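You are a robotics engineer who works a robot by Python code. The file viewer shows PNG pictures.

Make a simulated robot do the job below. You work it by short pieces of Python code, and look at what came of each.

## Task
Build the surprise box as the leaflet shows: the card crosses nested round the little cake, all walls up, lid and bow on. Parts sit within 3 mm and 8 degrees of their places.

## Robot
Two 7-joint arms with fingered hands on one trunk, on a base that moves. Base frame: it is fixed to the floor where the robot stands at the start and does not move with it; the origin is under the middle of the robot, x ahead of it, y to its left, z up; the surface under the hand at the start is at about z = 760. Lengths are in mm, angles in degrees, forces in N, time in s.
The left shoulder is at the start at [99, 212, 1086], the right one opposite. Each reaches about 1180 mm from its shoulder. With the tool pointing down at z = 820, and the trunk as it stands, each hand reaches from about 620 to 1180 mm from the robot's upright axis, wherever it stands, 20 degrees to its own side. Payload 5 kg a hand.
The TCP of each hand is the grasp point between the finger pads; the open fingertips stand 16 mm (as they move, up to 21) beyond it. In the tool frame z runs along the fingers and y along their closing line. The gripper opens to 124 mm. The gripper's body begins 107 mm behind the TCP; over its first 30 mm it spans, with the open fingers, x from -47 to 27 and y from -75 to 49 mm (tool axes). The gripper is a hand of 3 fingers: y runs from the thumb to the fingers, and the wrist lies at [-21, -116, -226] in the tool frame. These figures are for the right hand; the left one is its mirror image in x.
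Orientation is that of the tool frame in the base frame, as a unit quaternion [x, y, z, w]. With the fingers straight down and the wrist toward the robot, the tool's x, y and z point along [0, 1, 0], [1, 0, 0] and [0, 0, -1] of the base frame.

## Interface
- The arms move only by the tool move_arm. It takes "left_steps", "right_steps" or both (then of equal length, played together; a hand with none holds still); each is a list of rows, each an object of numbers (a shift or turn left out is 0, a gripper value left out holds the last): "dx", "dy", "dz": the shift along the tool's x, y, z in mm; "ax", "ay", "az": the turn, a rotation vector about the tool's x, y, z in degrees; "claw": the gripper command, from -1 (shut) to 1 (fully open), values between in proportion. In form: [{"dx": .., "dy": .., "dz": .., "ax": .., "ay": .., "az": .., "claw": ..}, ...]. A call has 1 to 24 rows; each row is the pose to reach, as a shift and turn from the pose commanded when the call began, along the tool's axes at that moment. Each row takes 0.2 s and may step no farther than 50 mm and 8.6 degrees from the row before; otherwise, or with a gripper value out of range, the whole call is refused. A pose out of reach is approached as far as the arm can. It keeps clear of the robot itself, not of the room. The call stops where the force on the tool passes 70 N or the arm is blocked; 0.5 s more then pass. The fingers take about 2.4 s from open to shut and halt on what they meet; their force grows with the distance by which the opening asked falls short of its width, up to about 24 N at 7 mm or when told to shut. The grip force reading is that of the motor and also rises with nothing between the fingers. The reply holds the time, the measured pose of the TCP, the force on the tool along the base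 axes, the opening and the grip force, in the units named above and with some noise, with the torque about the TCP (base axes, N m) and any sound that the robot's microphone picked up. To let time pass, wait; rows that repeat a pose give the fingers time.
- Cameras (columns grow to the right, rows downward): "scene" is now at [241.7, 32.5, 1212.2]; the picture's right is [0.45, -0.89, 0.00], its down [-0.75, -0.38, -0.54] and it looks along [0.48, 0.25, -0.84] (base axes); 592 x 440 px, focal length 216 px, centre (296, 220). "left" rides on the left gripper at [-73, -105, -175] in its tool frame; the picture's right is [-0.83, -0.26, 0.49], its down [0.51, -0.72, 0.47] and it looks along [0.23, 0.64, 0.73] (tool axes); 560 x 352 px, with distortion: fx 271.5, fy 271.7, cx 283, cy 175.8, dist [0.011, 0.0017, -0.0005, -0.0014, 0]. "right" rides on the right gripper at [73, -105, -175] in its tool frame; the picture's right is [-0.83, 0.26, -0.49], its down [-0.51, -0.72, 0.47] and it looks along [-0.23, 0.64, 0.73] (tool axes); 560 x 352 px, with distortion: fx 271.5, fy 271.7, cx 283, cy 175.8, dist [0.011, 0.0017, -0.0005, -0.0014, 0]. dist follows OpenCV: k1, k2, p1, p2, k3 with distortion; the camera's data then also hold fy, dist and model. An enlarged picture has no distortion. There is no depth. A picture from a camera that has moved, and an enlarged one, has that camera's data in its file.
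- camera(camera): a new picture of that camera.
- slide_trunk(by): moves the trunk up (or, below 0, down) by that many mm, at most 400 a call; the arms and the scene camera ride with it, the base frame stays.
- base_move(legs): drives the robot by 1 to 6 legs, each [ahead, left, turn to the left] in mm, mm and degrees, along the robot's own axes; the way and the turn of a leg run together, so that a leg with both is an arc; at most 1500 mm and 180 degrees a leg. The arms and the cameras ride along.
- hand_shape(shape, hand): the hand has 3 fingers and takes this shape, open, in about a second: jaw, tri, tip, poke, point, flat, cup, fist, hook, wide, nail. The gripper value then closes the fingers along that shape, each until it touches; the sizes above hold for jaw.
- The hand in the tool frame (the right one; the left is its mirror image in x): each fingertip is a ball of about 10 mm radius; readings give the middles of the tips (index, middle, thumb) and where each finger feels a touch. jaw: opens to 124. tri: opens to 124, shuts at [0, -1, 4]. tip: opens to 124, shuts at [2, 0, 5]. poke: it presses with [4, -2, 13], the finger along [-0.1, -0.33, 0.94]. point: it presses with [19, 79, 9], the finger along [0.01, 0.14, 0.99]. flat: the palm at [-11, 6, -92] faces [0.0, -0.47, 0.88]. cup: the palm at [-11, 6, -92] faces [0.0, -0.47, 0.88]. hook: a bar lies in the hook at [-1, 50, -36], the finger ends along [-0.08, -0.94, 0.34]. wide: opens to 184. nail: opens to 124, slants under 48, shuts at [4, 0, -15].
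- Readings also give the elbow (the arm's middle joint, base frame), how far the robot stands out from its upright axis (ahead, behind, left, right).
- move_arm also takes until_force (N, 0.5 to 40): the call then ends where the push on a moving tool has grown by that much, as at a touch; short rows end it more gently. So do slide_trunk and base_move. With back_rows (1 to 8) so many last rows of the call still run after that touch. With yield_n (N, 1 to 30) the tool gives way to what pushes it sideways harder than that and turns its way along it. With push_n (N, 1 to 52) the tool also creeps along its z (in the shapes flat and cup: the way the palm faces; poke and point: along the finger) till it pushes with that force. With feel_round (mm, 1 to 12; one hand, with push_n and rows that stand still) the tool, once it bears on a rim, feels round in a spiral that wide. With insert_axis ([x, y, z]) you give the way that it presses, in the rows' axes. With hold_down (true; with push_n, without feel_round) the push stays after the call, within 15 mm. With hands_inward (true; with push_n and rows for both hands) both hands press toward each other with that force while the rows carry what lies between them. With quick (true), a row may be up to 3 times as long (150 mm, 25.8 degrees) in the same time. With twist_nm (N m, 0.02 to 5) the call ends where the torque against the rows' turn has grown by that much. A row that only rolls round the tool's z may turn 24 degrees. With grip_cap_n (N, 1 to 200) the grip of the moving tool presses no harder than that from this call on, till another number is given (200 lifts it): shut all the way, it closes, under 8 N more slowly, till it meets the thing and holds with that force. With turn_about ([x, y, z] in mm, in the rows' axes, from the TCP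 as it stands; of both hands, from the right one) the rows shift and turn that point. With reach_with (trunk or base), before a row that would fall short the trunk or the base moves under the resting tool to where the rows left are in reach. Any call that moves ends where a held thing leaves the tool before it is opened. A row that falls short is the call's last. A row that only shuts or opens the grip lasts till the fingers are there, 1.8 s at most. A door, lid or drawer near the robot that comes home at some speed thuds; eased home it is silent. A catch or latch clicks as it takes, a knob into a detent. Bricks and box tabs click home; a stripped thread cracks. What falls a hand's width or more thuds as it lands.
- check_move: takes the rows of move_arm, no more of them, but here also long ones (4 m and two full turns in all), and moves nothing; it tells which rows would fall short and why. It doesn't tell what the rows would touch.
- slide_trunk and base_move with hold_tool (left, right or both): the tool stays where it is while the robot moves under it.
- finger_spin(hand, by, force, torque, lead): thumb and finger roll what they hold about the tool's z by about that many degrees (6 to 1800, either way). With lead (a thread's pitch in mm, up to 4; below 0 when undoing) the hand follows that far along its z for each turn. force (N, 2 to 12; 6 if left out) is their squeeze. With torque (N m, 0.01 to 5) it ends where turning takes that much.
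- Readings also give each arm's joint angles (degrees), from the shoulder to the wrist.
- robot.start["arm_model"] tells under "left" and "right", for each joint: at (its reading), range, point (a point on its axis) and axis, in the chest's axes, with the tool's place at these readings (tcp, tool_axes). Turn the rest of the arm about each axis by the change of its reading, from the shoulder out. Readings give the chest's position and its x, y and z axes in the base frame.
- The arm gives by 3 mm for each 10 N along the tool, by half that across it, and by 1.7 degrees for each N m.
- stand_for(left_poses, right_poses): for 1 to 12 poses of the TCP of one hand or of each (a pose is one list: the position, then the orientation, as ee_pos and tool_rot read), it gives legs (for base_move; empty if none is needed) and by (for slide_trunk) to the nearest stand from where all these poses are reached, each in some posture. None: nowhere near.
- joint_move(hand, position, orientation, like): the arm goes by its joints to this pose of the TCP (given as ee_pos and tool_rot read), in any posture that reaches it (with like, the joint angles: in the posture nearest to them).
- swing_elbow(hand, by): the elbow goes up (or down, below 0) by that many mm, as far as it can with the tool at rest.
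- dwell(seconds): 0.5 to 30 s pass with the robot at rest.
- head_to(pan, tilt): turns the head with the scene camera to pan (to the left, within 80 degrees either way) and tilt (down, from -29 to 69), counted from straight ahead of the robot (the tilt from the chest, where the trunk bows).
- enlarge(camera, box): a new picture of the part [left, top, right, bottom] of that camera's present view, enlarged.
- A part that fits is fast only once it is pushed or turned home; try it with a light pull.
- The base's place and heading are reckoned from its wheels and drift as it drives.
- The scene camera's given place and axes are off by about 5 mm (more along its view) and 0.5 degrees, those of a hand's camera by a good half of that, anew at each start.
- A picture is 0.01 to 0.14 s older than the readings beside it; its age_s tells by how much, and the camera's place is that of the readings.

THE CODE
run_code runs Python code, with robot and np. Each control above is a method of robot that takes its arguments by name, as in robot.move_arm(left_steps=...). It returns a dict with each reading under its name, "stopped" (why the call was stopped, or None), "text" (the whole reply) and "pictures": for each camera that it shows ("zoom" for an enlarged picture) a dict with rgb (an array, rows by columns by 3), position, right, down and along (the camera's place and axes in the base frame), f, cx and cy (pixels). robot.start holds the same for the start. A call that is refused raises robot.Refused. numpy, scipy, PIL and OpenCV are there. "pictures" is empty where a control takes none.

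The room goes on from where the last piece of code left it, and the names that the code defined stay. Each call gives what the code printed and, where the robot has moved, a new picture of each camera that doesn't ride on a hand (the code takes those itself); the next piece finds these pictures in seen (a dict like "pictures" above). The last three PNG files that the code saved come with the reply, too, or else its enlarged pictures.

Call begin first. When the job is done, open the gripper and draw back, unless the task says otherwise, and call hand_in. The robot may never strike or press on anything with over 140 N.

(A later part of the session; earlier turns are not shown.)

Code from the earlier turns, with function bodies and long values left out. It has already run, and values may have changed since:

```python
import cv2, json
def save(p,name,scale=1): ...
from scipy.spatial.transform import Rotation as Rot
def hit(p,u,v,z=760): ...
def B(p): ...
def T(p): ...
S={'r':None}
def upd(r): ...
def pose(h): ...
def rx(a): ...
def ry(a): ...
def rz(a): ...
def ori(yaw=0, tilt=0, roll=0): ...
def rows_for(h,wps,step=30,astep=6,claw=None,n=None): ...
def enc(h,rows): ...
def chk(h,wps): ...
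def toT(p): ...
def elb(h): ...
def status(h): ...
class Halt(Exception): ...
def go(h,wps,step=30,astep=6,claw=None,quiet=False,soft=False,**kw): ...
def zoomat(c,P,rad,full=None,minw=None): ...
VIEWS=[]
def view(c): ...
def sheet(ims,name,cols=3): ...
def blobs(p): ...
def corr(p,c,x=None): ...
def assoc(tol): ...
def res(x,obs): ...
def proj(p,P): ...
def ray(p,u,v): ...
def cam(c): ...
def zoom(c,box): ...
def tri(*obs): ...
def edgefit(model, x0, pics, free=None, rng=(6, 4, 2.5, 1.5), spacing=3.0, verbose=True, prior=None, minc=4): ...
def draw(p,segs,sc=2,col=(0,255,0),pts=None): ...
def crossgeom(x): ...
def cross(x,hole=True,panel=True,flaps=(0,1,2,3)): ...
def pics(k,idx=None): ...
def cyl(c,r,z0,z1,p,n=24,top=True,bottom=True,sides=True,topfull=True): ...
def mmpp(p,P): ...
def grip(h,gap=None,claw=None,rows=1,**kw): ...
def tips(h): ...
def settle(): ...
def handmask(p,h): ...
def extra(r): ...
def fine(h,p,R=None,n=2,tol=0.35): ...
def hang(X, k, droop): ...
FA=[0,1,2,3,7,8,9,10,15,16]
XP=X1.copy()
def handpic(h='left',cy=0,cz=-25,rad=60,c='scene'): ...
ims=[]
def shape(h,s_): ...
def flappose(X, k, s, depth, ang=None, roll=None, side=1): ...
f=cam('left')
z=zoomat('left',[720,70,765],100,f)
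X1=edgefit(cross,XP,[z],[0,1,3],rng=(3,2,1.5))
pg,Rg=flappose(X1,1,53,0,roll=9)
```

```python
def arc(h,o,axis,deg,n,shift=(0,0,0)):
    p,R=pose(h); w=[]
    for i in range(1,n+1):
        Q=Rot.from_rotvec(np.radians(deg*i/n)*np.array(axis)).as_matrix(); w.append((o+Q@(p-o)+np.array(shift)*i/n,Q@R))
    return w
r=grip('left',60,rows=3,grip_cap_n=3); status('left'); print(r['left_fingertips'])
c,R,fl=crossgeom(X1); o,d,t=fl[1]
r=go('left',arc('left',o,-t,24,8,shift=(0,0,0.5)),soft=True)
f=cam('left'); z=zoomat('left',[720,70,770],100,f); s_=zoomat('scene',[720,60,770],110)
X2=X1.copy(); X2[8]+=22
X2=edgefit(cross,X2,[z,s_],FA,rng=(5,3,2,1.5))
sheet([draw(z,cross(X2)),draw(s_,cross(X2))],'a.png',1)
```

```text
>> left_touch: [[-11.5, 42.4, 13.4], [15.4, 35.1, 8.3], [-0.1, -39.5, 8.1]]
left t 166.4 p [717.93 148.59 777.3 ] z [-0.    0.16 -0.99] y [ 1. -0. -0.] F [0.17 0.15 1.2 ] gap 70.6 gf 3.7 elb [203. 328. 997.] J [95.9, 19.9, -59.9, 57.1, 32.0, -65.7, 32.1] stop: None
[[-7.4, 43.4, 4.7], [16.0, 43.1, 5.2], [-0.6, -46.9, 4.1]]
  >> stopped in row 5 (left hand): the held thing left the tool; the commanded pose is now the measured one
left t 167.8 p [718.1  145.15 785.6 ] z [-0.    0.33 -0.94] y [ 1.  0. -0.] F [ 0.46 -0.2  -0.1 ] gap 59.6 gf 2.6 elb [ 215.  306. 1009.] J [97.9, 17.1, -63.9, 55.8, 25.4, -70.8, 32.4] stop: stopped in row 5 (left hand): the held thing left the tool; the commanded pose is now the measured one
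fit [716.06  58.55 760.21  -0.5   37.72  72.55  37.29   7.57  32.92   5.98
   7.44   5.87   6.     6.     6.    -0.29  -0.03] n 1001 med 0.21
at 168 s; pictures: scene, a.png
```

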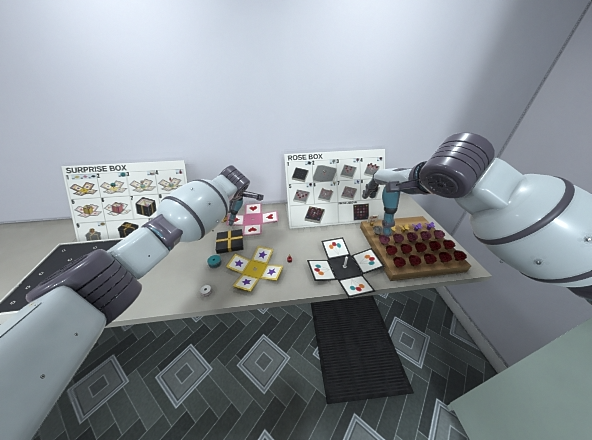

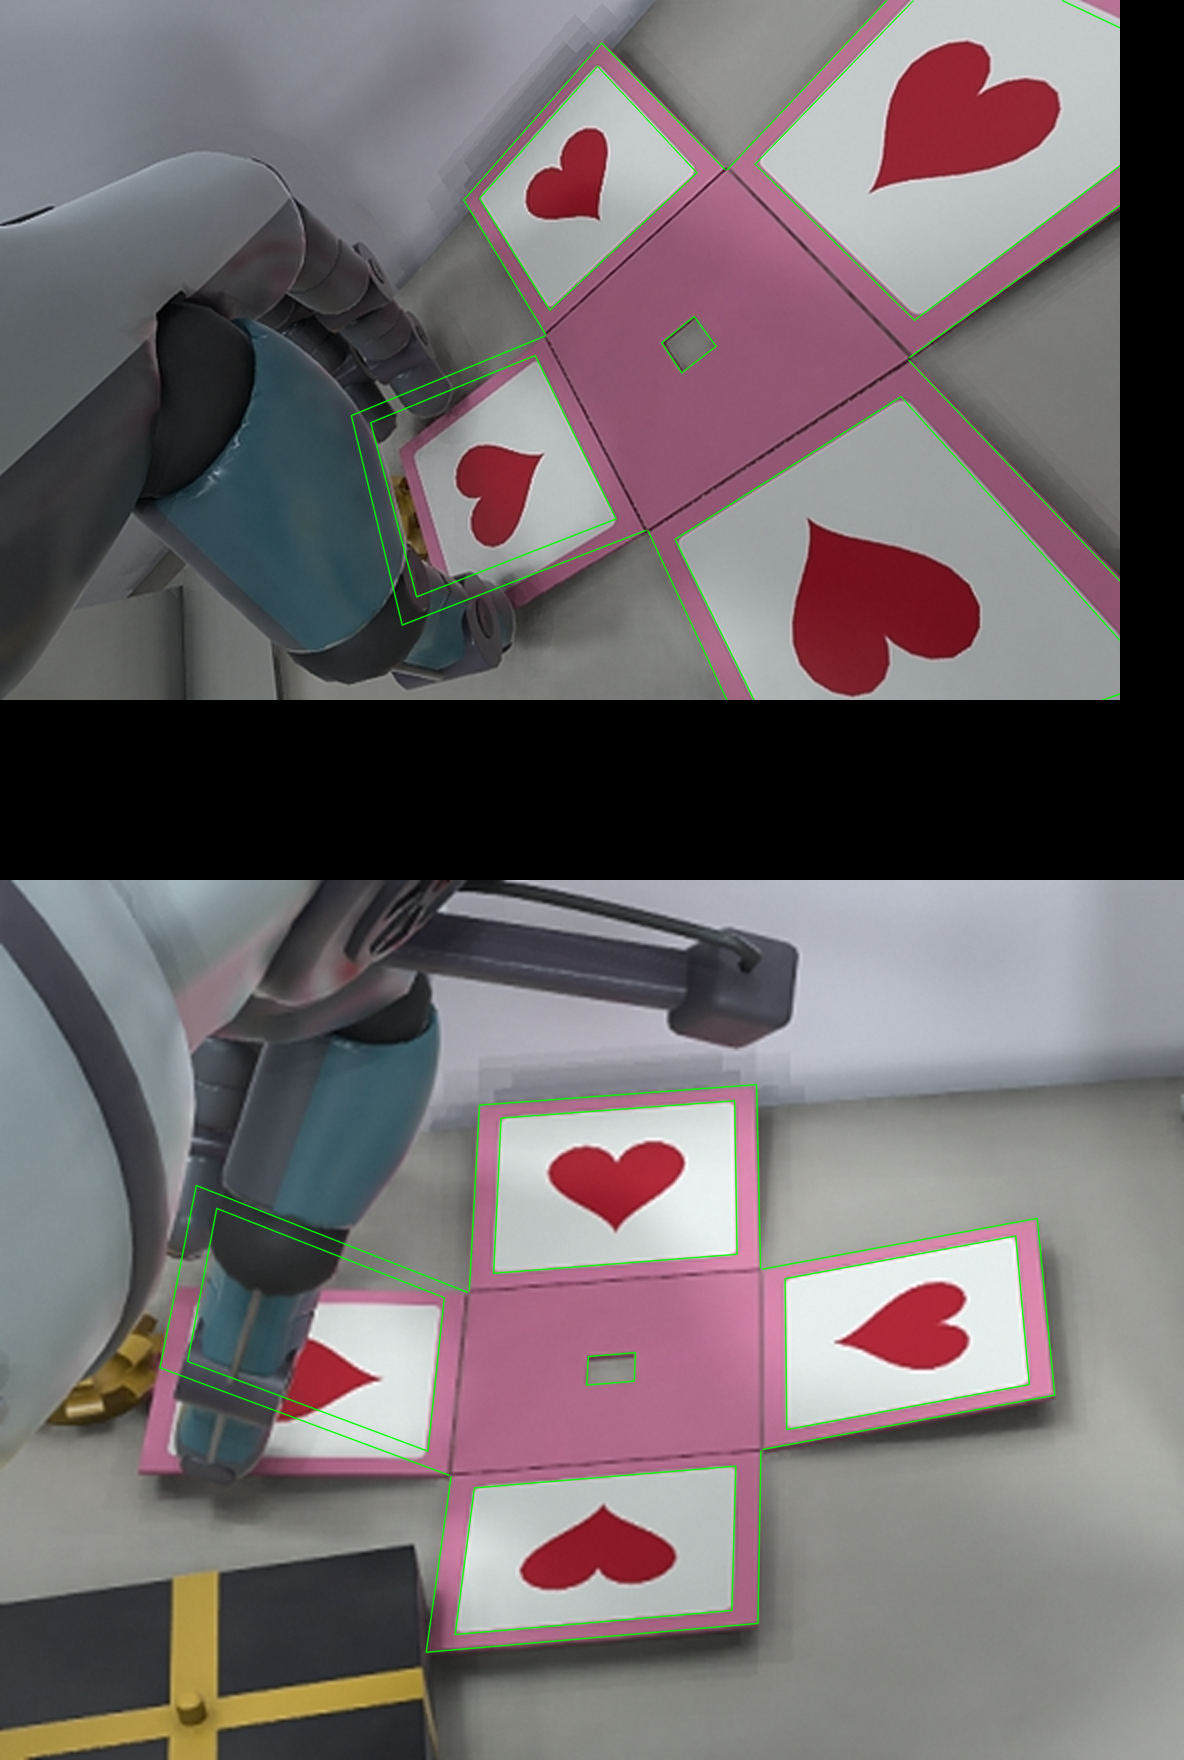

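```python
grip('left',92,rows=2)
go('left',[([715,140,820],ori(0,0,15)),([700,130,850],ori(0,0,10))]); settle()
f=cam('left'); z=zoomat('left',[720,80,765],120,f); s_=zoomat('scene',[720,80,770],120)
X2=X1.copy(); X2[8]=4
XP=edgefit(cross,X2,[z,s_],[0,1,3,7,8,9,10],rng=(4,3,2,1.5))
sheet([draw(z,cross(XP),pts=[[727.3,181.6,776]]),draw(s_,cross(XP),pts=[[727.3,181.6,776]])],'a.png',1)
```

```text
left t 170.2 p [698.67 130.59 851.4 ] z [ 0.    0.17 -0.99] y [ 1.   -0.01  0.  ] F [0.45 0.03 0.2 ] gap 92.8 gf 0.0 elb [ 208.  345. 1018.] J [98.3, 21.5, -58.7, 65.5, 32.3, -74.4, 33.4] stop: None
fit [716.49  58.53 759.67  -0.44  37.72  72.55  37.29   7.91   7.39   6.06
   8.18   5.87   6.     6.     6.     0.     0.  ] n 1222 med 0.17
at 171 s; pictures: scene, a.png
```

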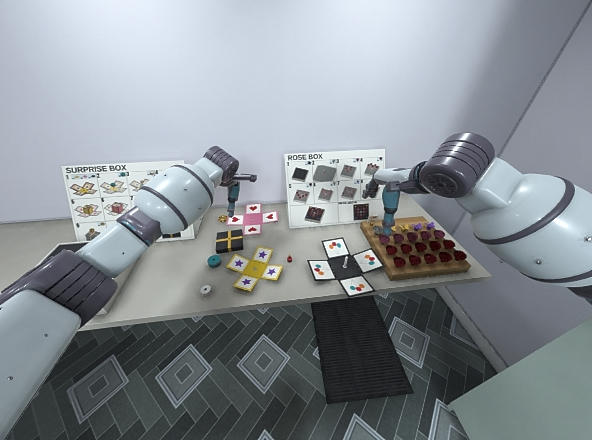

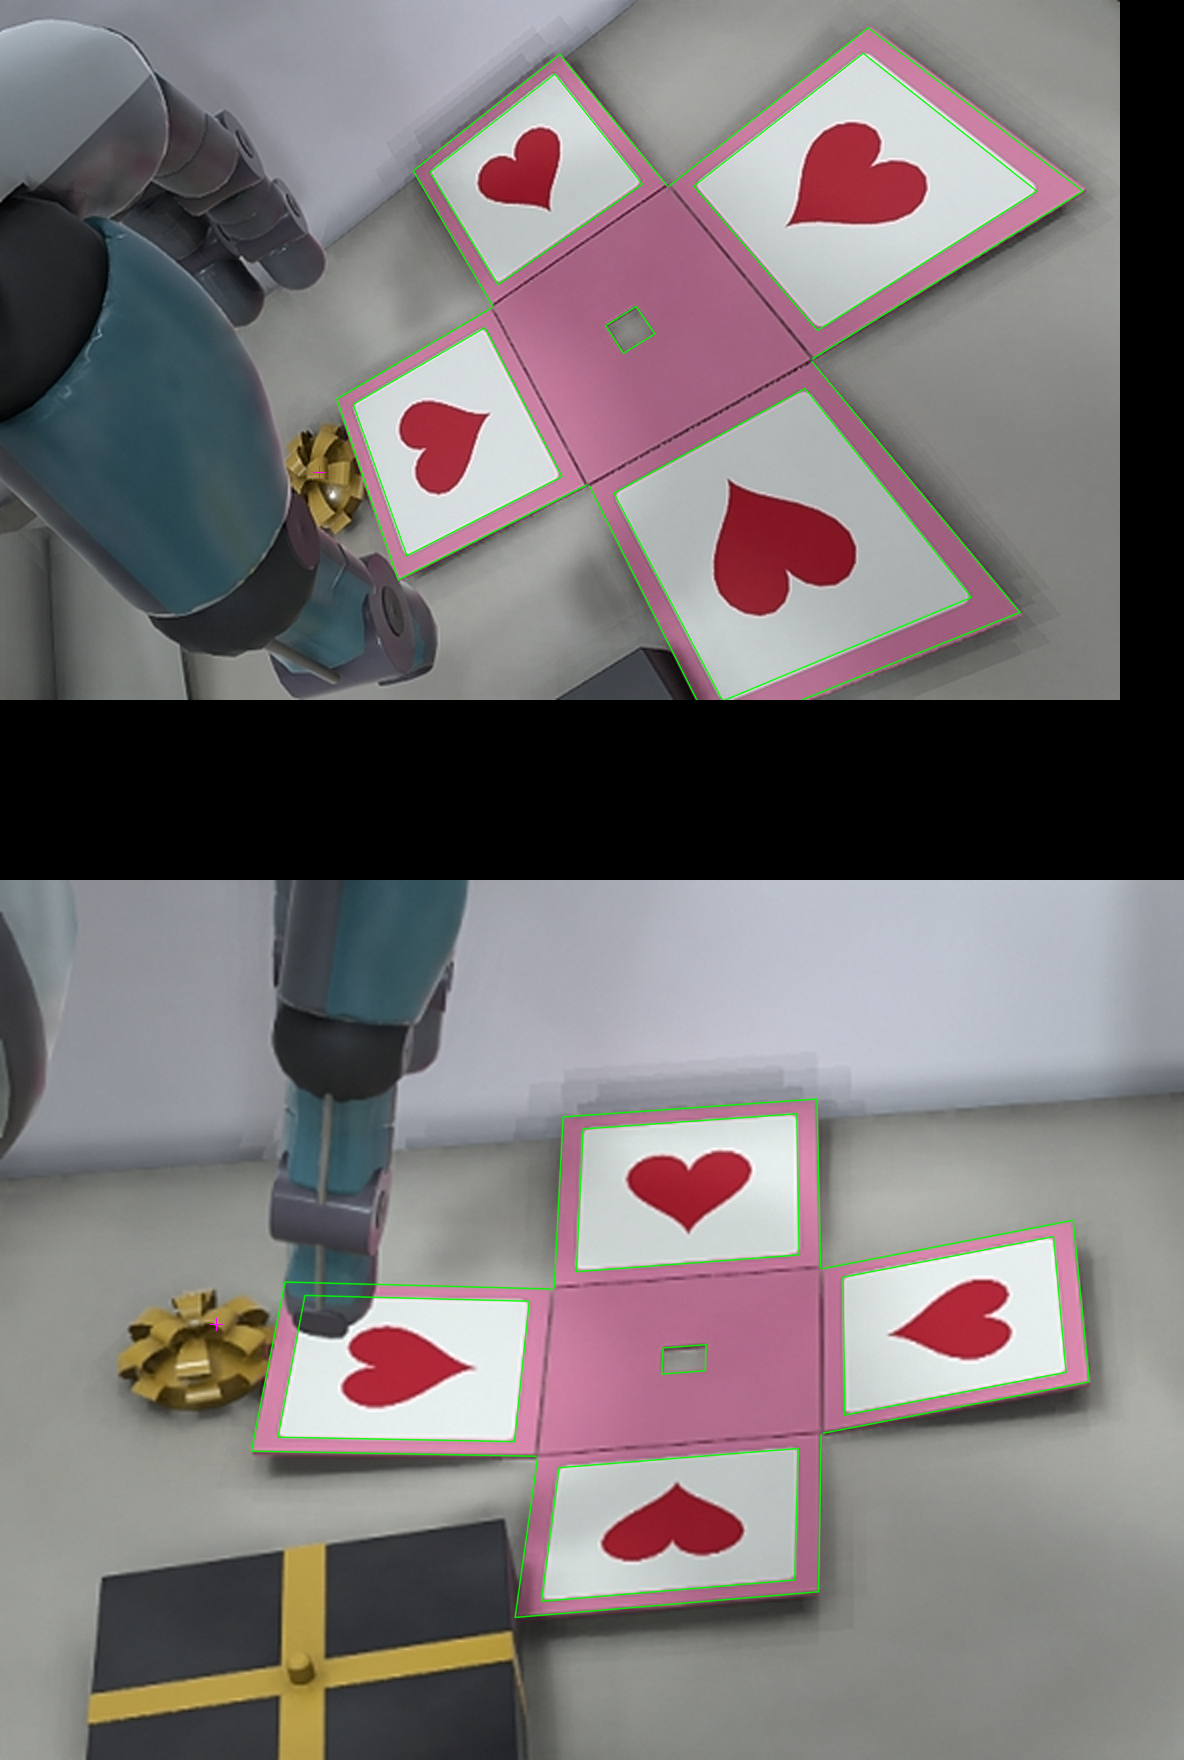

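```python
print('wall',hit(s_,10/2,(1172-880)/2),hit(s_,1170/2,(1095-880)/2),'bow',tri((z,322/2,468/2),(s_,193/2,(1322-880)/2)))
Rg=ori(-90.4,-0.6,0)
print(chk('left',[([691,132,850],Rg),([691,132,777],Rg),([691,125,800],ori(-90,-30,0))]))
grip('left',83,rows=2)
go('left',[([680,132,850],Rg),([691,132,800],Rg)]); settle()
f=cam('left'); z=zoomat('left',[717,80,765],100,f); s_=zoomat('scene',[705,120,770],90)
X1=edgefit(cross,XP,[z],[0,1,3],rng=(3,2,1.5))
tp=tips('left'); tp[:,2]=772
sheet([draw(z,cross(X1),pts=tp),draw(s_,cross(X1),pts=tp)],'a.png',1)
```

```text
wall [833.11 256.87 760.  ] [827.37 -85.41 760.  ] bow (array([732.46, 186.52, 771.05]), [3.22, 3.22])
left hand would fall short: row 1, 2, 3 (row 1: the arm is stretched; short by 0.0 mm and 7.0 degrees; the last pose is in reach with the trunk moved by -100.0 mm; with reach_with the robot looks for a place from which the rows are in reach)
left fingertips at the last pose, as now bent (base frame): [[598.0, 341.0, 767.0], [620.0, 351.0, 767.0], [568.0, 433.0, 824.0]]
  >> left hand out of reach, approached as far as the arm can: row 17 (row 17: the arm is stretched; short by 24.0 mm and 2.0 degrees)
left t 176.3 p [679.13 131.39 849.  ] z [ 0.    0.02 -1.  ] y [ 0.03 -1.   -0.02] F [ 0.02 -0.98  0.1 ] gap 84.4 gf 0.1 elb [ 257.  226. 1126.] J [111.9, 6.6, -49.8, 9.4, 86.0, -85.6, -90.0] stop: None
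fit [715.5   60.34 759.67  -0.72  37.72  72.55  37.29   7.91   7.39   6.06
   8.18   5.87   6.     6.     6.     0.     0.  ] n 286 med 0.13
at 177 s; pictures: scene, a.png
```

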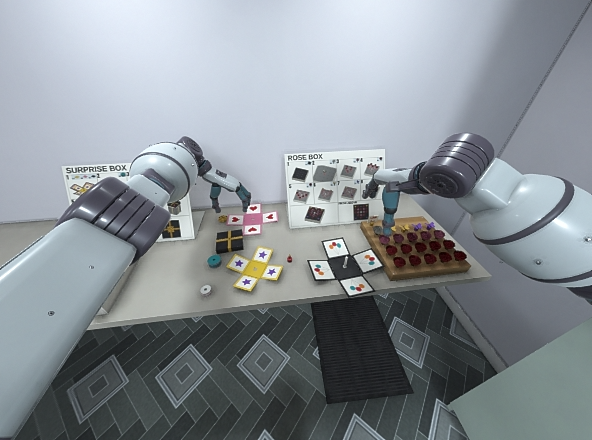

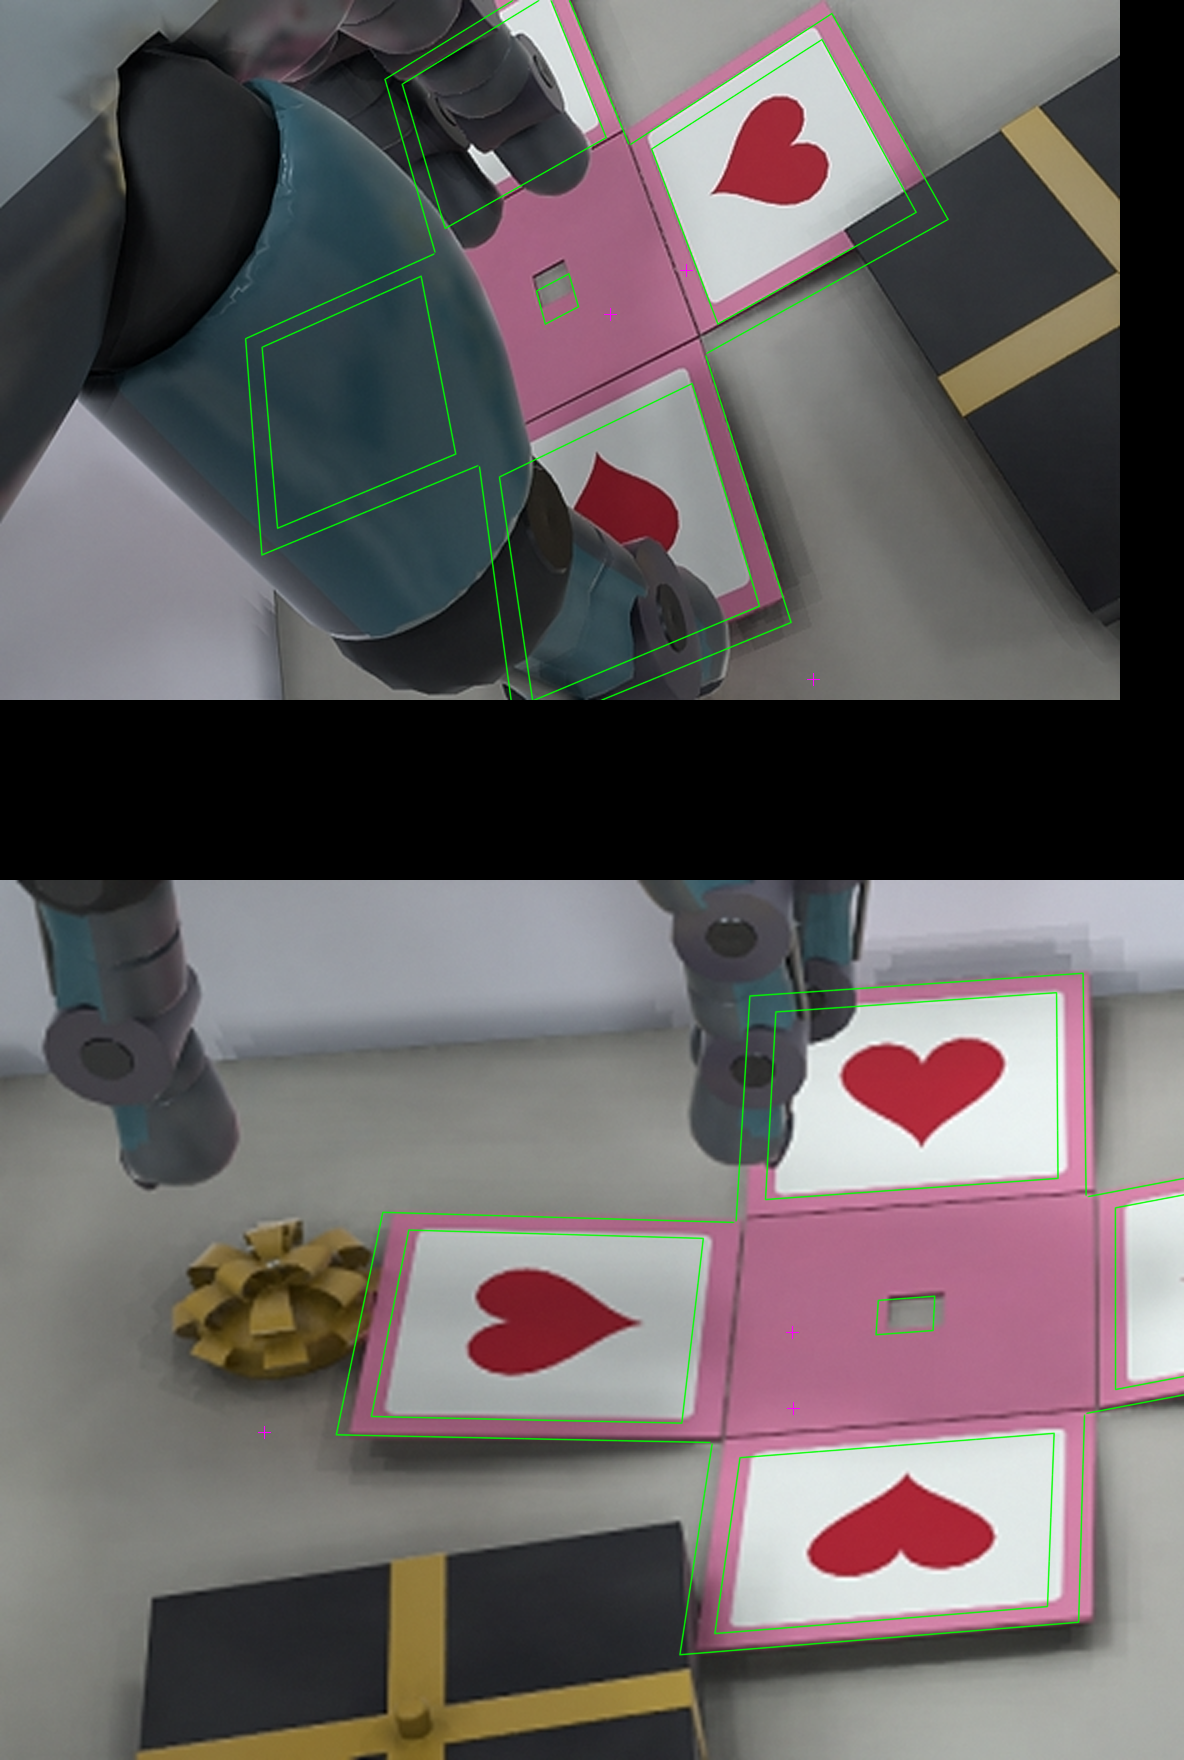

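```python
go('left',[([630,132,870],Rg)])
r=upd(robot.slide_trunk(by=-110,hold_tool='both')); extra(r); status('left'); status('right'); print(T(r['chest position']))
print(chk('left',[([691,132,850],Rg),([691,132,777],Rg),([691,125,800],ori(-90,-30,0))]))
```

```text
left t 178.3 p [630.64 132.85 868.9 ] z [ 0.01  0.01 -1.  ] y [-0.01 -1.   -0.01] F [-0.79 -0.32  1.2 ] gap 84.4 gf 0.0 elb [ 218.  335. 1046.] J [101.2, 20.0, -47.5, 45.5, 86.7, -88.9, -72.9] stop: None
left t 180.6 p [629.61 132.2  871.8 ] z [ 0.01  0.01 -1.  ] y [-0.01 -1.   -0.01] F [-0.16  0.39 -0.3 ] gap 84.4 gf 0.1 elb [241. 352. 979.] J [110.7, 22.8, -46.5, 53.2, 88.9, -94.2, -64.8] stop: None
right t 180.6 p [ 401.   -320.89  991.3 ] z [ 0.17  0.   -0.98] y [ 0.98 -0.    0.17] F [-0.3 -0.2  0.9] gap 123.9 gf 0.0 elb [  26. -622.  931.] J [87.0, 57.4, -24.2, 126.6, 52.8, -94.8, 43.1] stop: None
[-217.47  -14.04 1089.  ]
every row is in reach
left fingertips at the last pose, as now bent (base frame): [[596.0, 344.0, 768.0], [619.0, 354.0, 768.0], [569.0, 429.0, 820.0]]
at 181 s; pictures: scene
```

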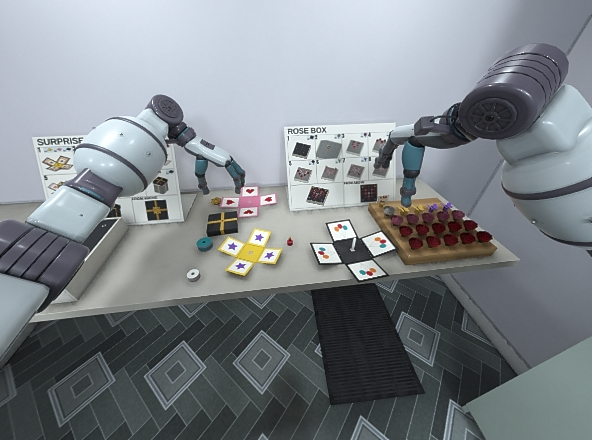

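```python
sc17=VIEWS[17]['fc']
print('surp TR',tri((VIEWS[7]['fc'],158,36),(sc17,185,160)))
print('surp BR',hit(sc17,194,239))
print('rose TL',tri((VIEWS[1]['fc'],875-560,18),(sc17,284,153)),'TR',tri((VIEWS[4]['fc'],1001-560,441-352),(sc17,385,149)))
print('rose BL',hit(sc17,289,227),hit(VIEWS[4]['fc'],720-560,460-352))
print('rosebox',hit(sc17,104,314),hit(sc17,135,258),hit(sc17,97,302,830),hit(sc17,130,239,830))
print('tray',hit(sc17,391,279),hit(sc17,469,272),hit(sc17,360,221,785))
print('edge',hit(sc17,150,319),hit(sc17,450,282))
```

```text
surp TR (array([ 786.69,  287.16, 1015.42]), [3.43, 3.43])
surp BR [614.69 283.88 760.  ]
rose TL (array([ 784.5 ,  -98.58, 1022.16]), [0.88, 0.88]) TR (array([ 783.65, -523.1 , 1018.28]), [1.44, 1.44])
rose BL [636.36 -95.95 760.  ] [676.3  -79.68 760.  ]
rosebox [328.83 465.78 760.  ] [540.62 471.23 760.  ] [320.82 443.12 830.  ] [565.24 467.55 830.  ]
tray [ 330.5  -395.87  760.  ] [ 321.51 -668.55  760.  ] [ 604.99 -390.77  785.  ]
edge [295.79 330.93 760.  ] [ 293.85 -578.07  760.  ]
at 181 s; pictures: none, as the robot has not moved
```

```python
go('left',[([688,132,850],Rg),([690,132,800],Rg)],step=20); settle()
HM={}
def maskhand(p,h):
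    # blank out pixels covered by the hand (capsule approximation in tool frame)
    P,R=pose(h); sx=1 if h=='left' else -1; ft=np.array(S['r'][h+'_fingertips']); H,W=p['rgb'].shape[:2]; m=np.ones((H,W),np.uint8)
    g=ft[2][1]
    chains=[[(ft[2],14),((0,g*0.55-28,-18),17),((0,g*0.2-43,-57),20),((0,-50,-100),30),((0,-50,-140),36)]]
    for f_ in ft[:2]:
        if f_[2]>-30: chains.append([(f_,12),((f_[0],f_[1]*0.9+14,-13),14),((f_[0],f_[1]*0.7+25,-43),15),((f_[0],25,-95),22),((0,0,-130),35)])
    for ch in chains:
        for (a,ra),(b,rb) in zip(ch[:-1],ch[1:]):
            for t in np.linspace(0,1,8):
                Q=P+R@(np.array(a)*(1-t)+np.array(b)*t); d=(Q-p['position'])@p['along']
                if d>20:
                    uv=proj(p,Q)[0]
                    if np.abs(uv).max()<1e4: cv2.circle(m,(int(uv[0]),int(uv[1])),int(1.1*(ra*(1-t)+rb*t)*p['f']/d),0,-1)
    p['mask']=(m>0)&p.get('mask',True); return p
def shade(im,p):
    m=cv2.resize(p['mask'].astype(np.uint8),(im.shape[1],im.shape[0]))==0; im=im.copy(); im[m]=(im[m]*0.7+np.array([0,0,70])).astype(np.uint8); return im
f=cam('left'); z=maskhand(zoomat('left',[700,80,765],100,f),'left'); s_=zoomat('scene',[705,120,770],90)
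X1=edgefit(cross,XP,[z],[0,1,3],rng=(6,4,3,2,1.5))
tp=tips('left'); tp[:,2]=772
sheet([shade(draw(z,cross(X1),pts=tp),z),draw(s_,cross(X1),pts=tp)],'a.png',1)
```

```text
left t 182.5 p [690.57 133.27 798.5 ] z [-0.    0.01 -1.  ] y [-0.   -1.   -0.01] F [-0.14 -0.59 -0.8 ] gap 84.4 gf 0.1 elb [ 273.  263. 1016.] J [116.0, 11.2, -47.2, 22.3, 84.8, -90.5, -82.9] stop: None
fit [716.7   56.72 759.67  -0.43  37.72  72.55  37.29   7.91   7.39   6.06
   8.18   5.87   6.     6.     6.     0.     0.  ] n 243 med 0.09
at 183 s; pictures: scene, a.png
```

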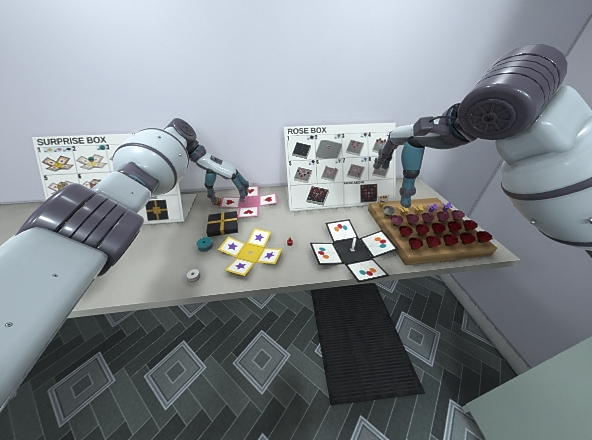

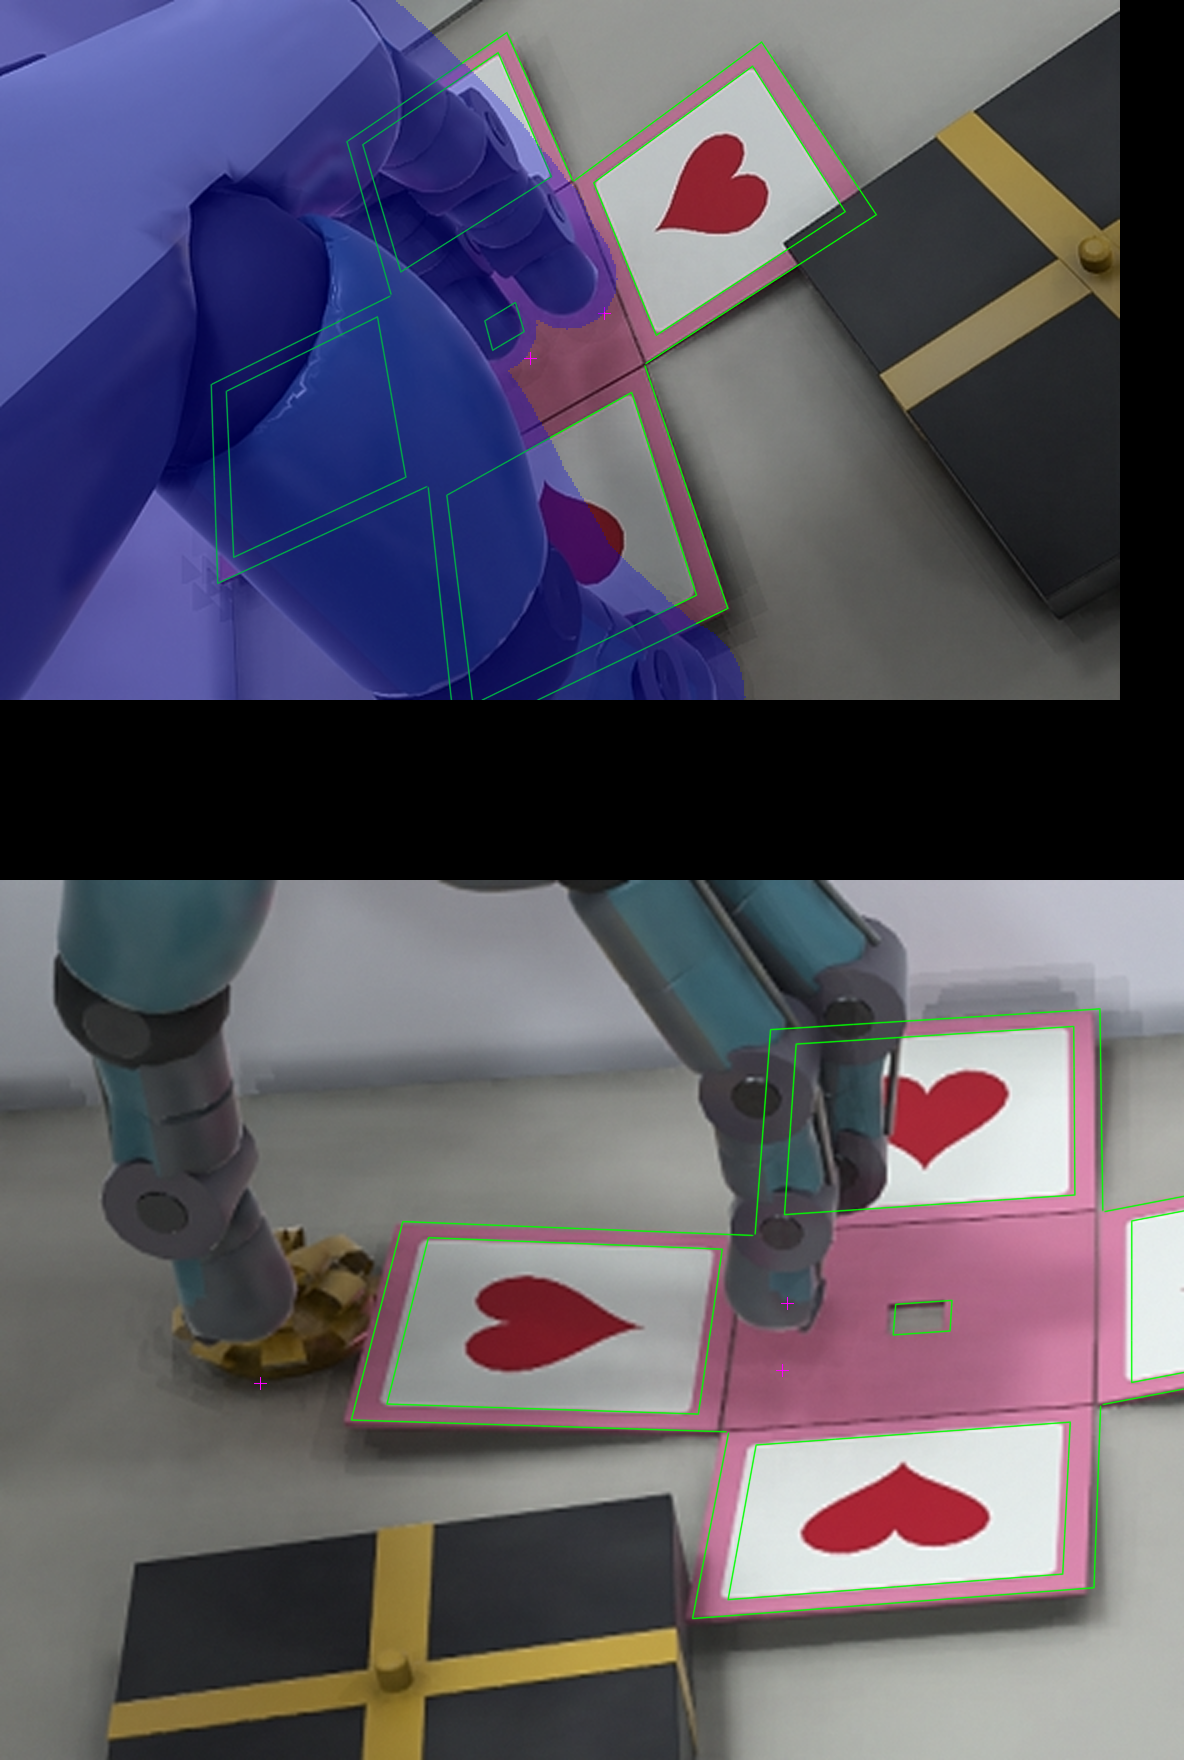

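```python
Rg=ori(-90.4,-1.0,0)
fine('left',[690,130,786],Rg)
r=go('left',[([690,130,773],Rg)],step=1.0,until_force=1.5)
print(tips('left')); r=settle(); extra(r); print(T(r['left_mean force']) if 'left_mean force' in r else r.keys())
```

```text
left t 185.5 p [690.55 129.91 785.2 ] z [-0.    0.02 -1.  ] y [-0.01 -1.   -0.02] F [-0.15  0.93 -0.4 ] gap 84.4 gf 0.0 elb [ 269.  259. 1009.] J [115.6, 10.7, -47.4, 21.5, 84.2, -90.0, -84.0] stop: None
  >> left_touch: [-, [9.9, 50.1, 15.8], -] | stopped in row 10 (left hand): the force on the tool changed by as much as was asked; the commanded pose now lies on the row's line, as far along as the tool got
left t 187.9 p [690.08 129.56 778.7 ] z [-0.    0.02 -1.  ] y [-0.   -1.   -0.02] F [0.43 0.25 0.2 ] gap 84.4 gf 0.0 elb [ 273.  257. 1005.] J [114.9, 10.9, -47.2, 22.1, 84.1, -89.4, -83.6] stop: stopped in row 10 (left hand): the force on the tool changed by as much as was asked; the commanded pose now lies on the row's line, as far along as the tool got
[[681.14  78.16 772.86]
 [705.94  78.63 773.65]
 [690.82 181.53 775.06]]
  >> left_touch: [-, [9.1, 50.2, 16.2], -]
[ 0.08 -0.05  0.78]
at 188 s; pictures: scene
```

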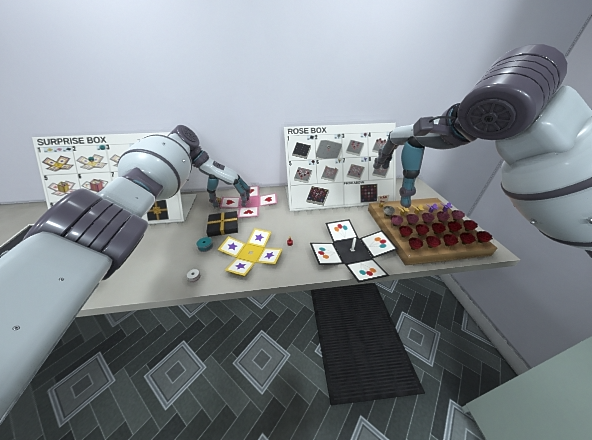

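```python
p,R=pose('left')
go('left',[(p+[0,0,-1.5],ori(-90.4,0.1,0))]); r=settle(); extra(r); print(T(r['left_mean force']),tips('left'))
r=grip('left',66,rows=3,grip_cap_n=2); status('left'); print(tips('left'),T(r['left_mean force']))
s_=zoomat('scene',[700,130,770],70); z=zoomat('left',[700,130,765],70)
sheet([draw(z,None,pts=tips('left')),draw(s_,None,pts=tips('left'))],'a.png',1)
```

```text
>> left_touch: [-, [11.7, 50.2, 15.9], -]
left t 188.9 p [690.53 130.35 777.6 ] z [ 0.01  0.01 -1.  ] y [-0.01 -1.   -0.01] F [0.71 0.13 2.6 ] gap 85.0 gf 0.0 elb [ 267.  262. 1001.] J [114.6, 11.1, -46.8, 22.4, 84.4, -89.2, -84.3] stop: None
  >> left_touch: [-, [12.8, 51.2, 15.3], -]
[ 0.41 -0.68  2.28] [[680.98  78.47 772.9 ]
 [705.49  78.7  772.41]
 [691.71 181.76 773.77]]
  >> left_touch: [-, [10.0, 43.9, 15.1], [-0.5, -39.2, 7.2]]
left t 191.1 p [690.14 130.73 777.8 ] z [ 0.01  0.   -1.  ] y [-0.01 -1.   -0.  ] F [0.06 0.41 2.5 ] gap 71.9 gf 2.0 elb [ 266.  261. 1002.] J [114.5, 11.2, -46.7, 22.5, 84.5, -89.3, -84.3] stop: None
[[681.51  87.03 772.41]
 [705.59  85.96 773.11]
 [691.3  178.12 773.02]] [0.06 0.04 2.79]
at 191 s; pictures: scene, a.png
```

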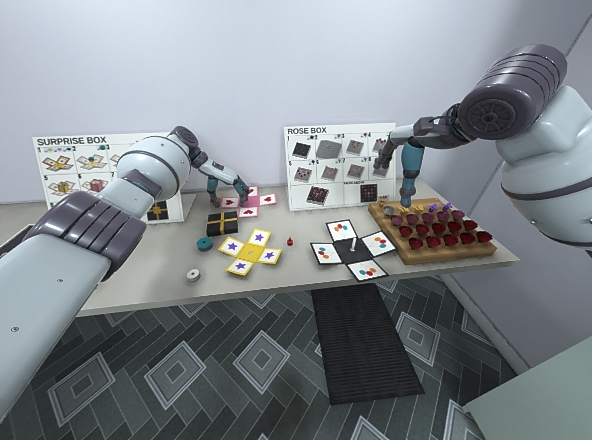

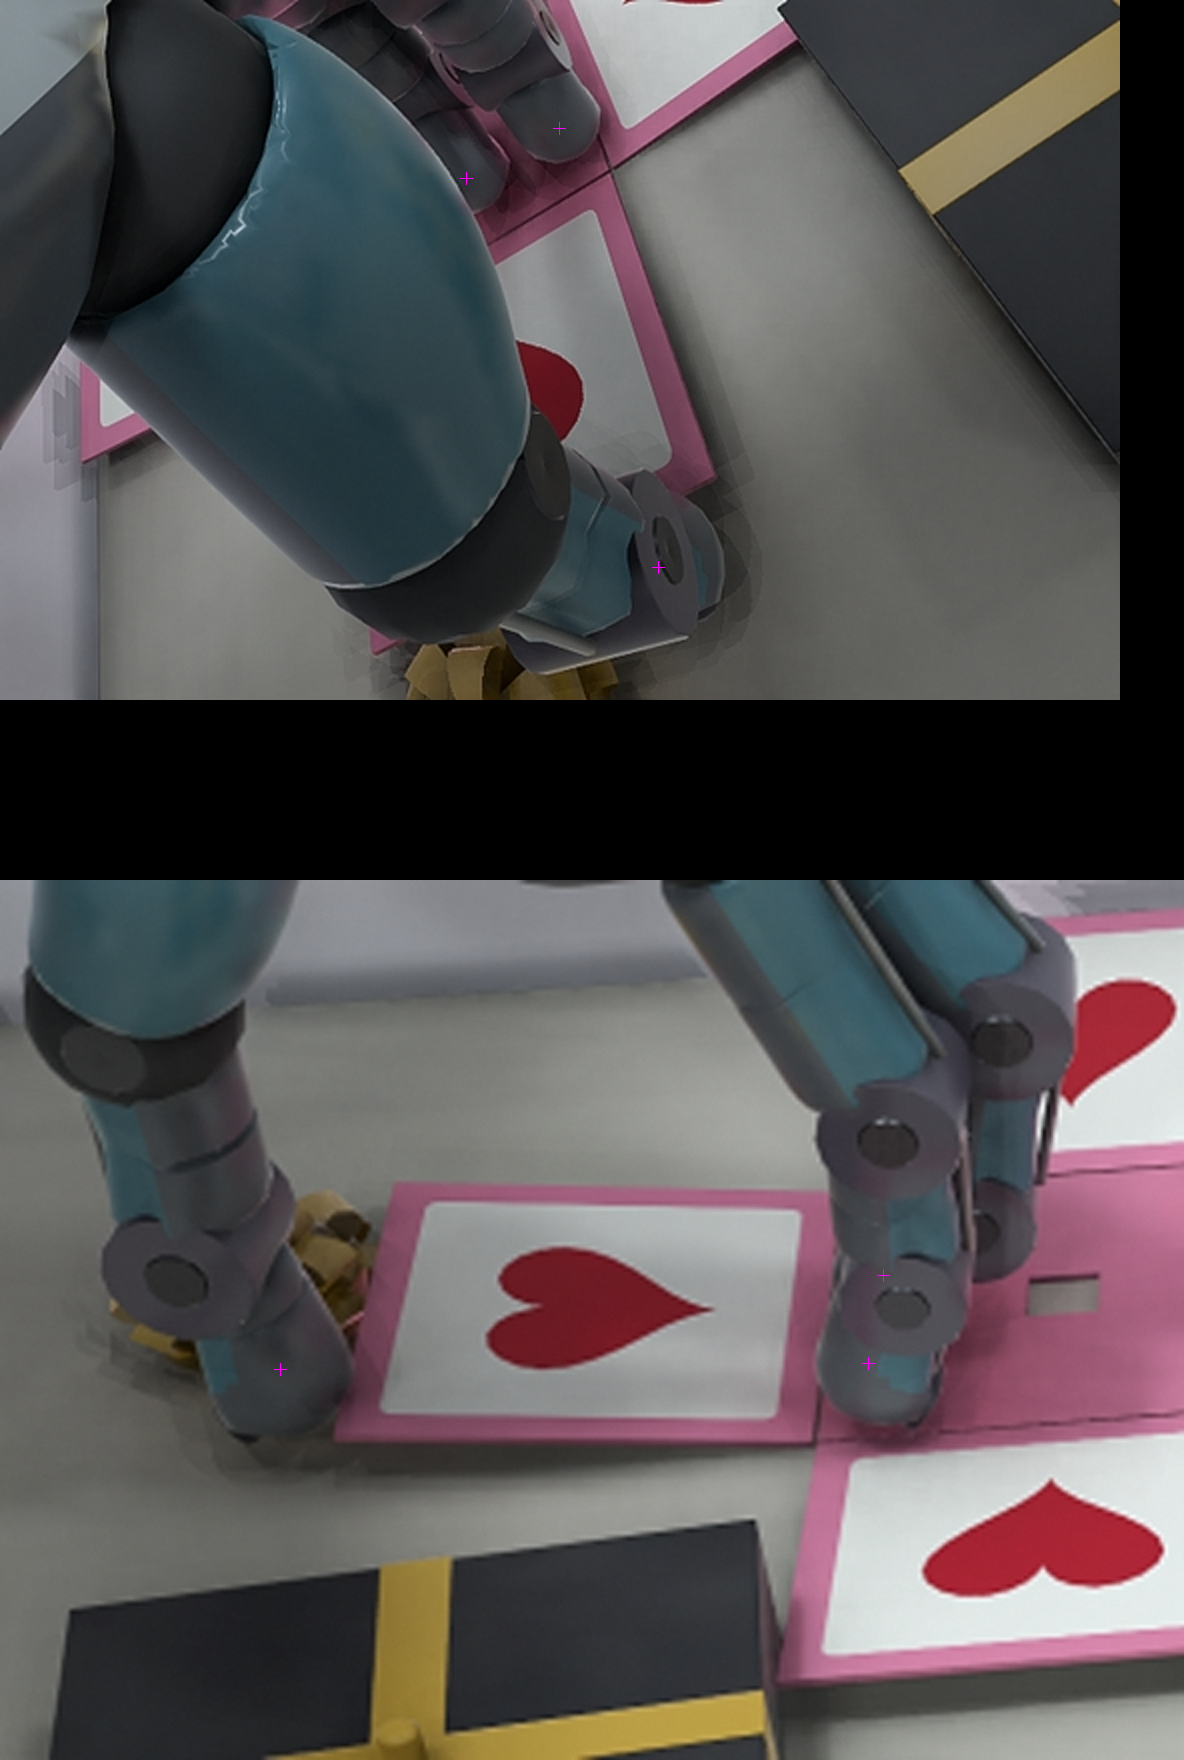

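```python
o=tips('left')[:2].mean(0)
w=arc('left',o,[1,0,0],28,10)
print(chk('left',w[-1:]))
r=go('left',w,claw=50/62-1,soft=True,push_n=3,grip_cap_n=2)
print(tips('left'))
s_=zoomat('scene',[700,100,780],100); z=zoomat('left',[700,100,775],100)
sheet([draw(z,None,pts=tips('left')),draw(s_,None,pts=tips('left'))],'a.png',1)
```

```text
every row is in reach
left fingertips at the last pose, as now bent (base frame): [[593.0, 346.0, 772.0], [616.0, 354.0, 771.0], [570.0, 423.0, 816.0]]
  >> left_touch: [[-10.9, 39.4, 16.4], -, -] | stopped in row 10 (left hand): the held thing left the tool; the commanded pose is now the measured one
left t 193.6 p [689.84 123.36 791.8 ] z [-0.    0.4  -0.92] y [-0.01 -0.92 -0.4 ] F [ 0.24 -0.21  0.7 ] gap 58.8 gf 2.1 elb [ 277.  216. 1031.] J [118.6, 6.0, -57.3, 23.1, 71.0, -91.5, -76.2] stop: stopped in row 10 (left hand): the held thing left the tool; the commanded pose is now the measured one
[[681.8   89.87 771.47]
 [704.89  89.23 771.28]
 [690.71 163.22 804.43]]
at 194 s; pictures: scene, a.png
```

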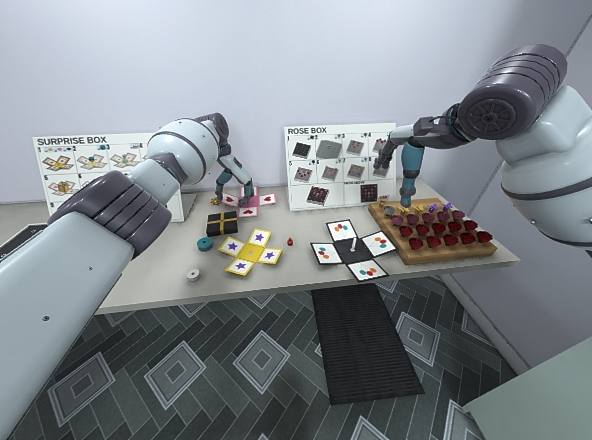

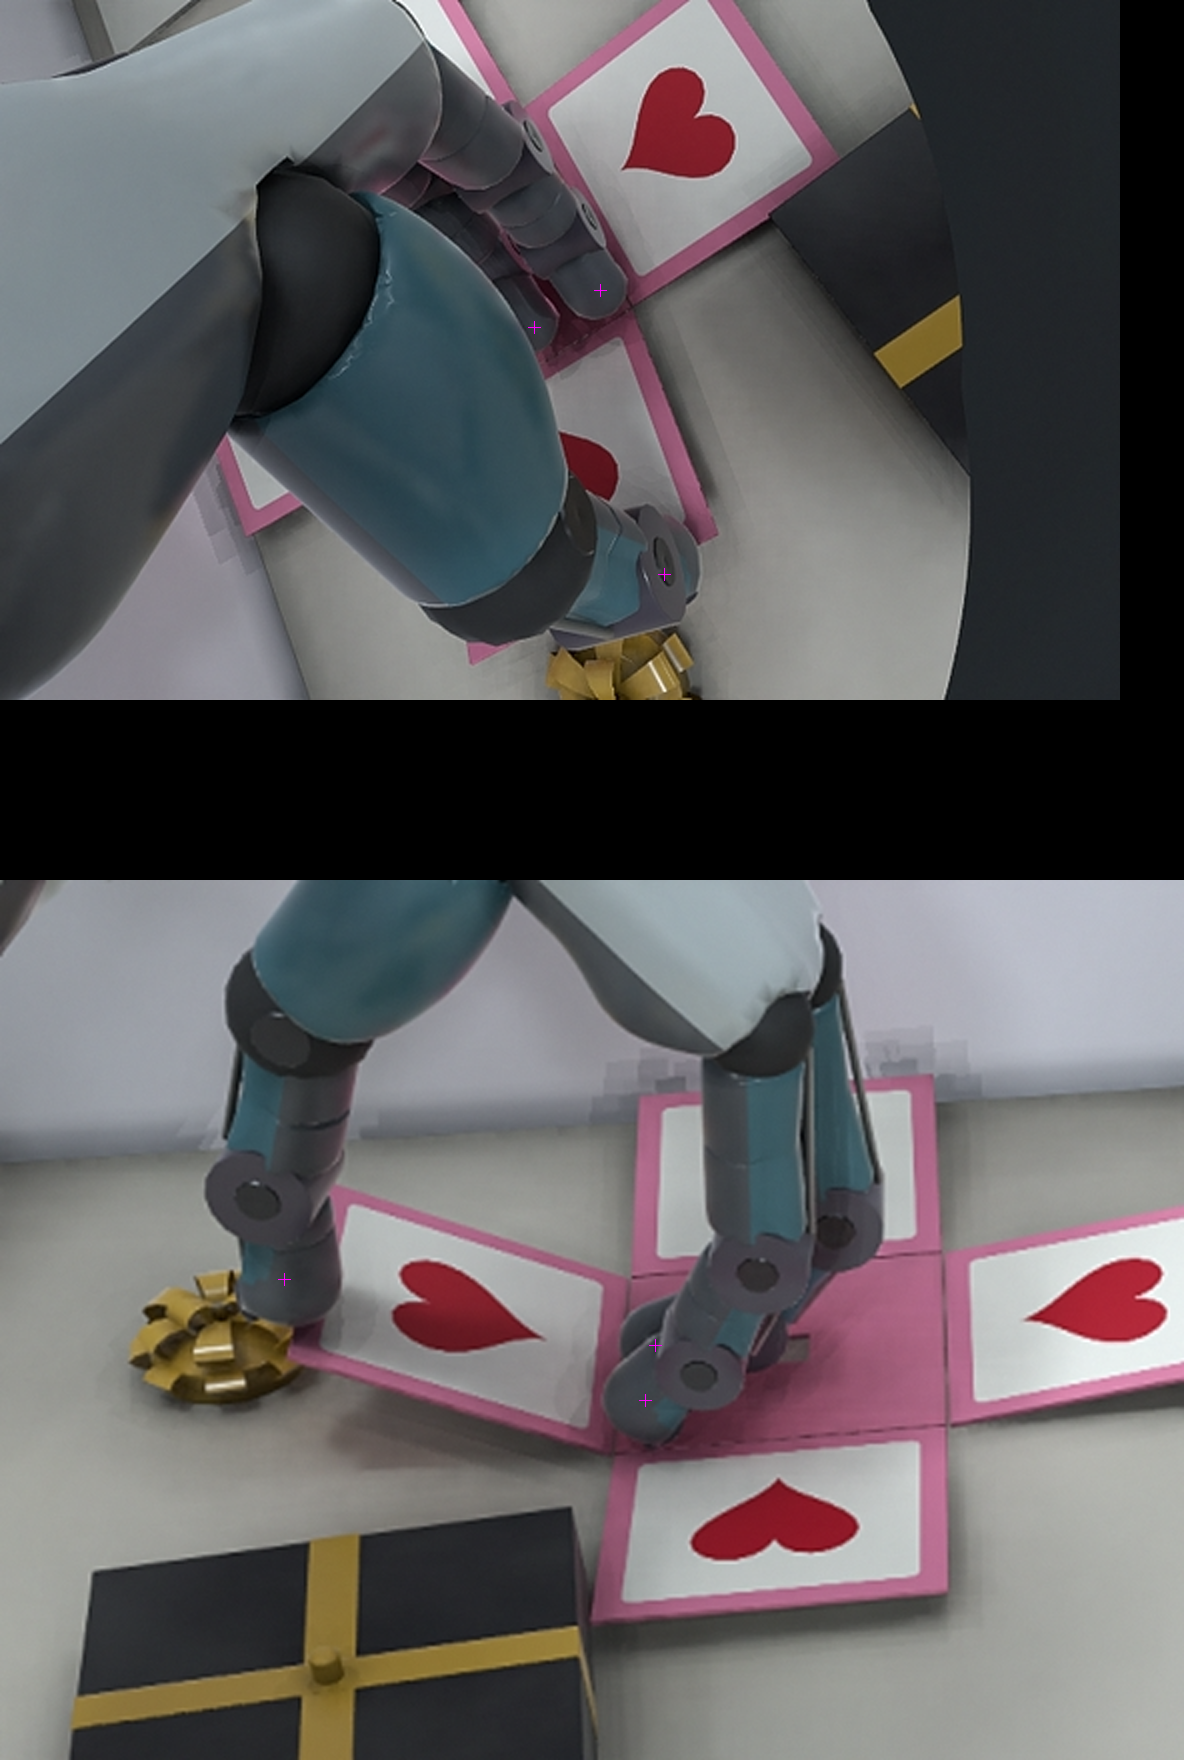

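```python
p,R=pose('left')
go('left',[(p+[-5,0,25],R)],step=8,grip_cap_n=200)
grip('left',90,rows=2)
Rg=ori(-90.4,0,0)
go('left',[([685,132,820],Rg)]); settle()
z=maskhand(zoomat('left',[700,90,770],110),'left'); s_=maskhand(zoomat('scene',[710,80,770],110),'left')
X1=XP.copy(); X1[1]=60; X1[8]=23
X1=edgefit(cross,X1,[z,s_],[0,1,2,3,8],rng=(5,4,3,2,1.5))
sheet([shade(draw(z,cross(X1)),z),draw(s_,cross(X1))],'a.png',1)
```

```text
>> stopped in row 2 (left hand): the held thing left the tool; the commanded pose is now the measured one
left t 194.8 p [690.16 122.58 794.3 ] z [ 0.    0.4  -0.92] y [-0.01 -0.92 -0.4 ] F [-0.76  0.76  0.8 ] gap 46.7 gf 0.0 elb [ 276.  221. 1023.] J [118.2, 6.6, -57.2, 24.9, 70.7, -91.9, -75.2] stop: stopped in row 2 (left hand): the held thing left the tool; the commanded pose is now the measured one
Traceback (most recent call last):
  File "code42", line 3, in <module>
    go('left',[(p+[-5,0,25],R)],step=8,grip_cap_n=200)
    ~~^^^^^^^^^^^^^^^^^^^^^^^^^^^^^^^^^^^^^^^^^^^^^^^^
  File "code11", line 24, in go
    if not soft and 'until_force' not in kw: status(h); raise Halt(r['stopped'])
                                                        ^^^^^^^^^^^^^^^^^^^^^^^^
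Halt: stopped in row 2 (left hand): the held thing left the tool; the commanded pose is now the measured one
at 195 s; pictures: scene
```

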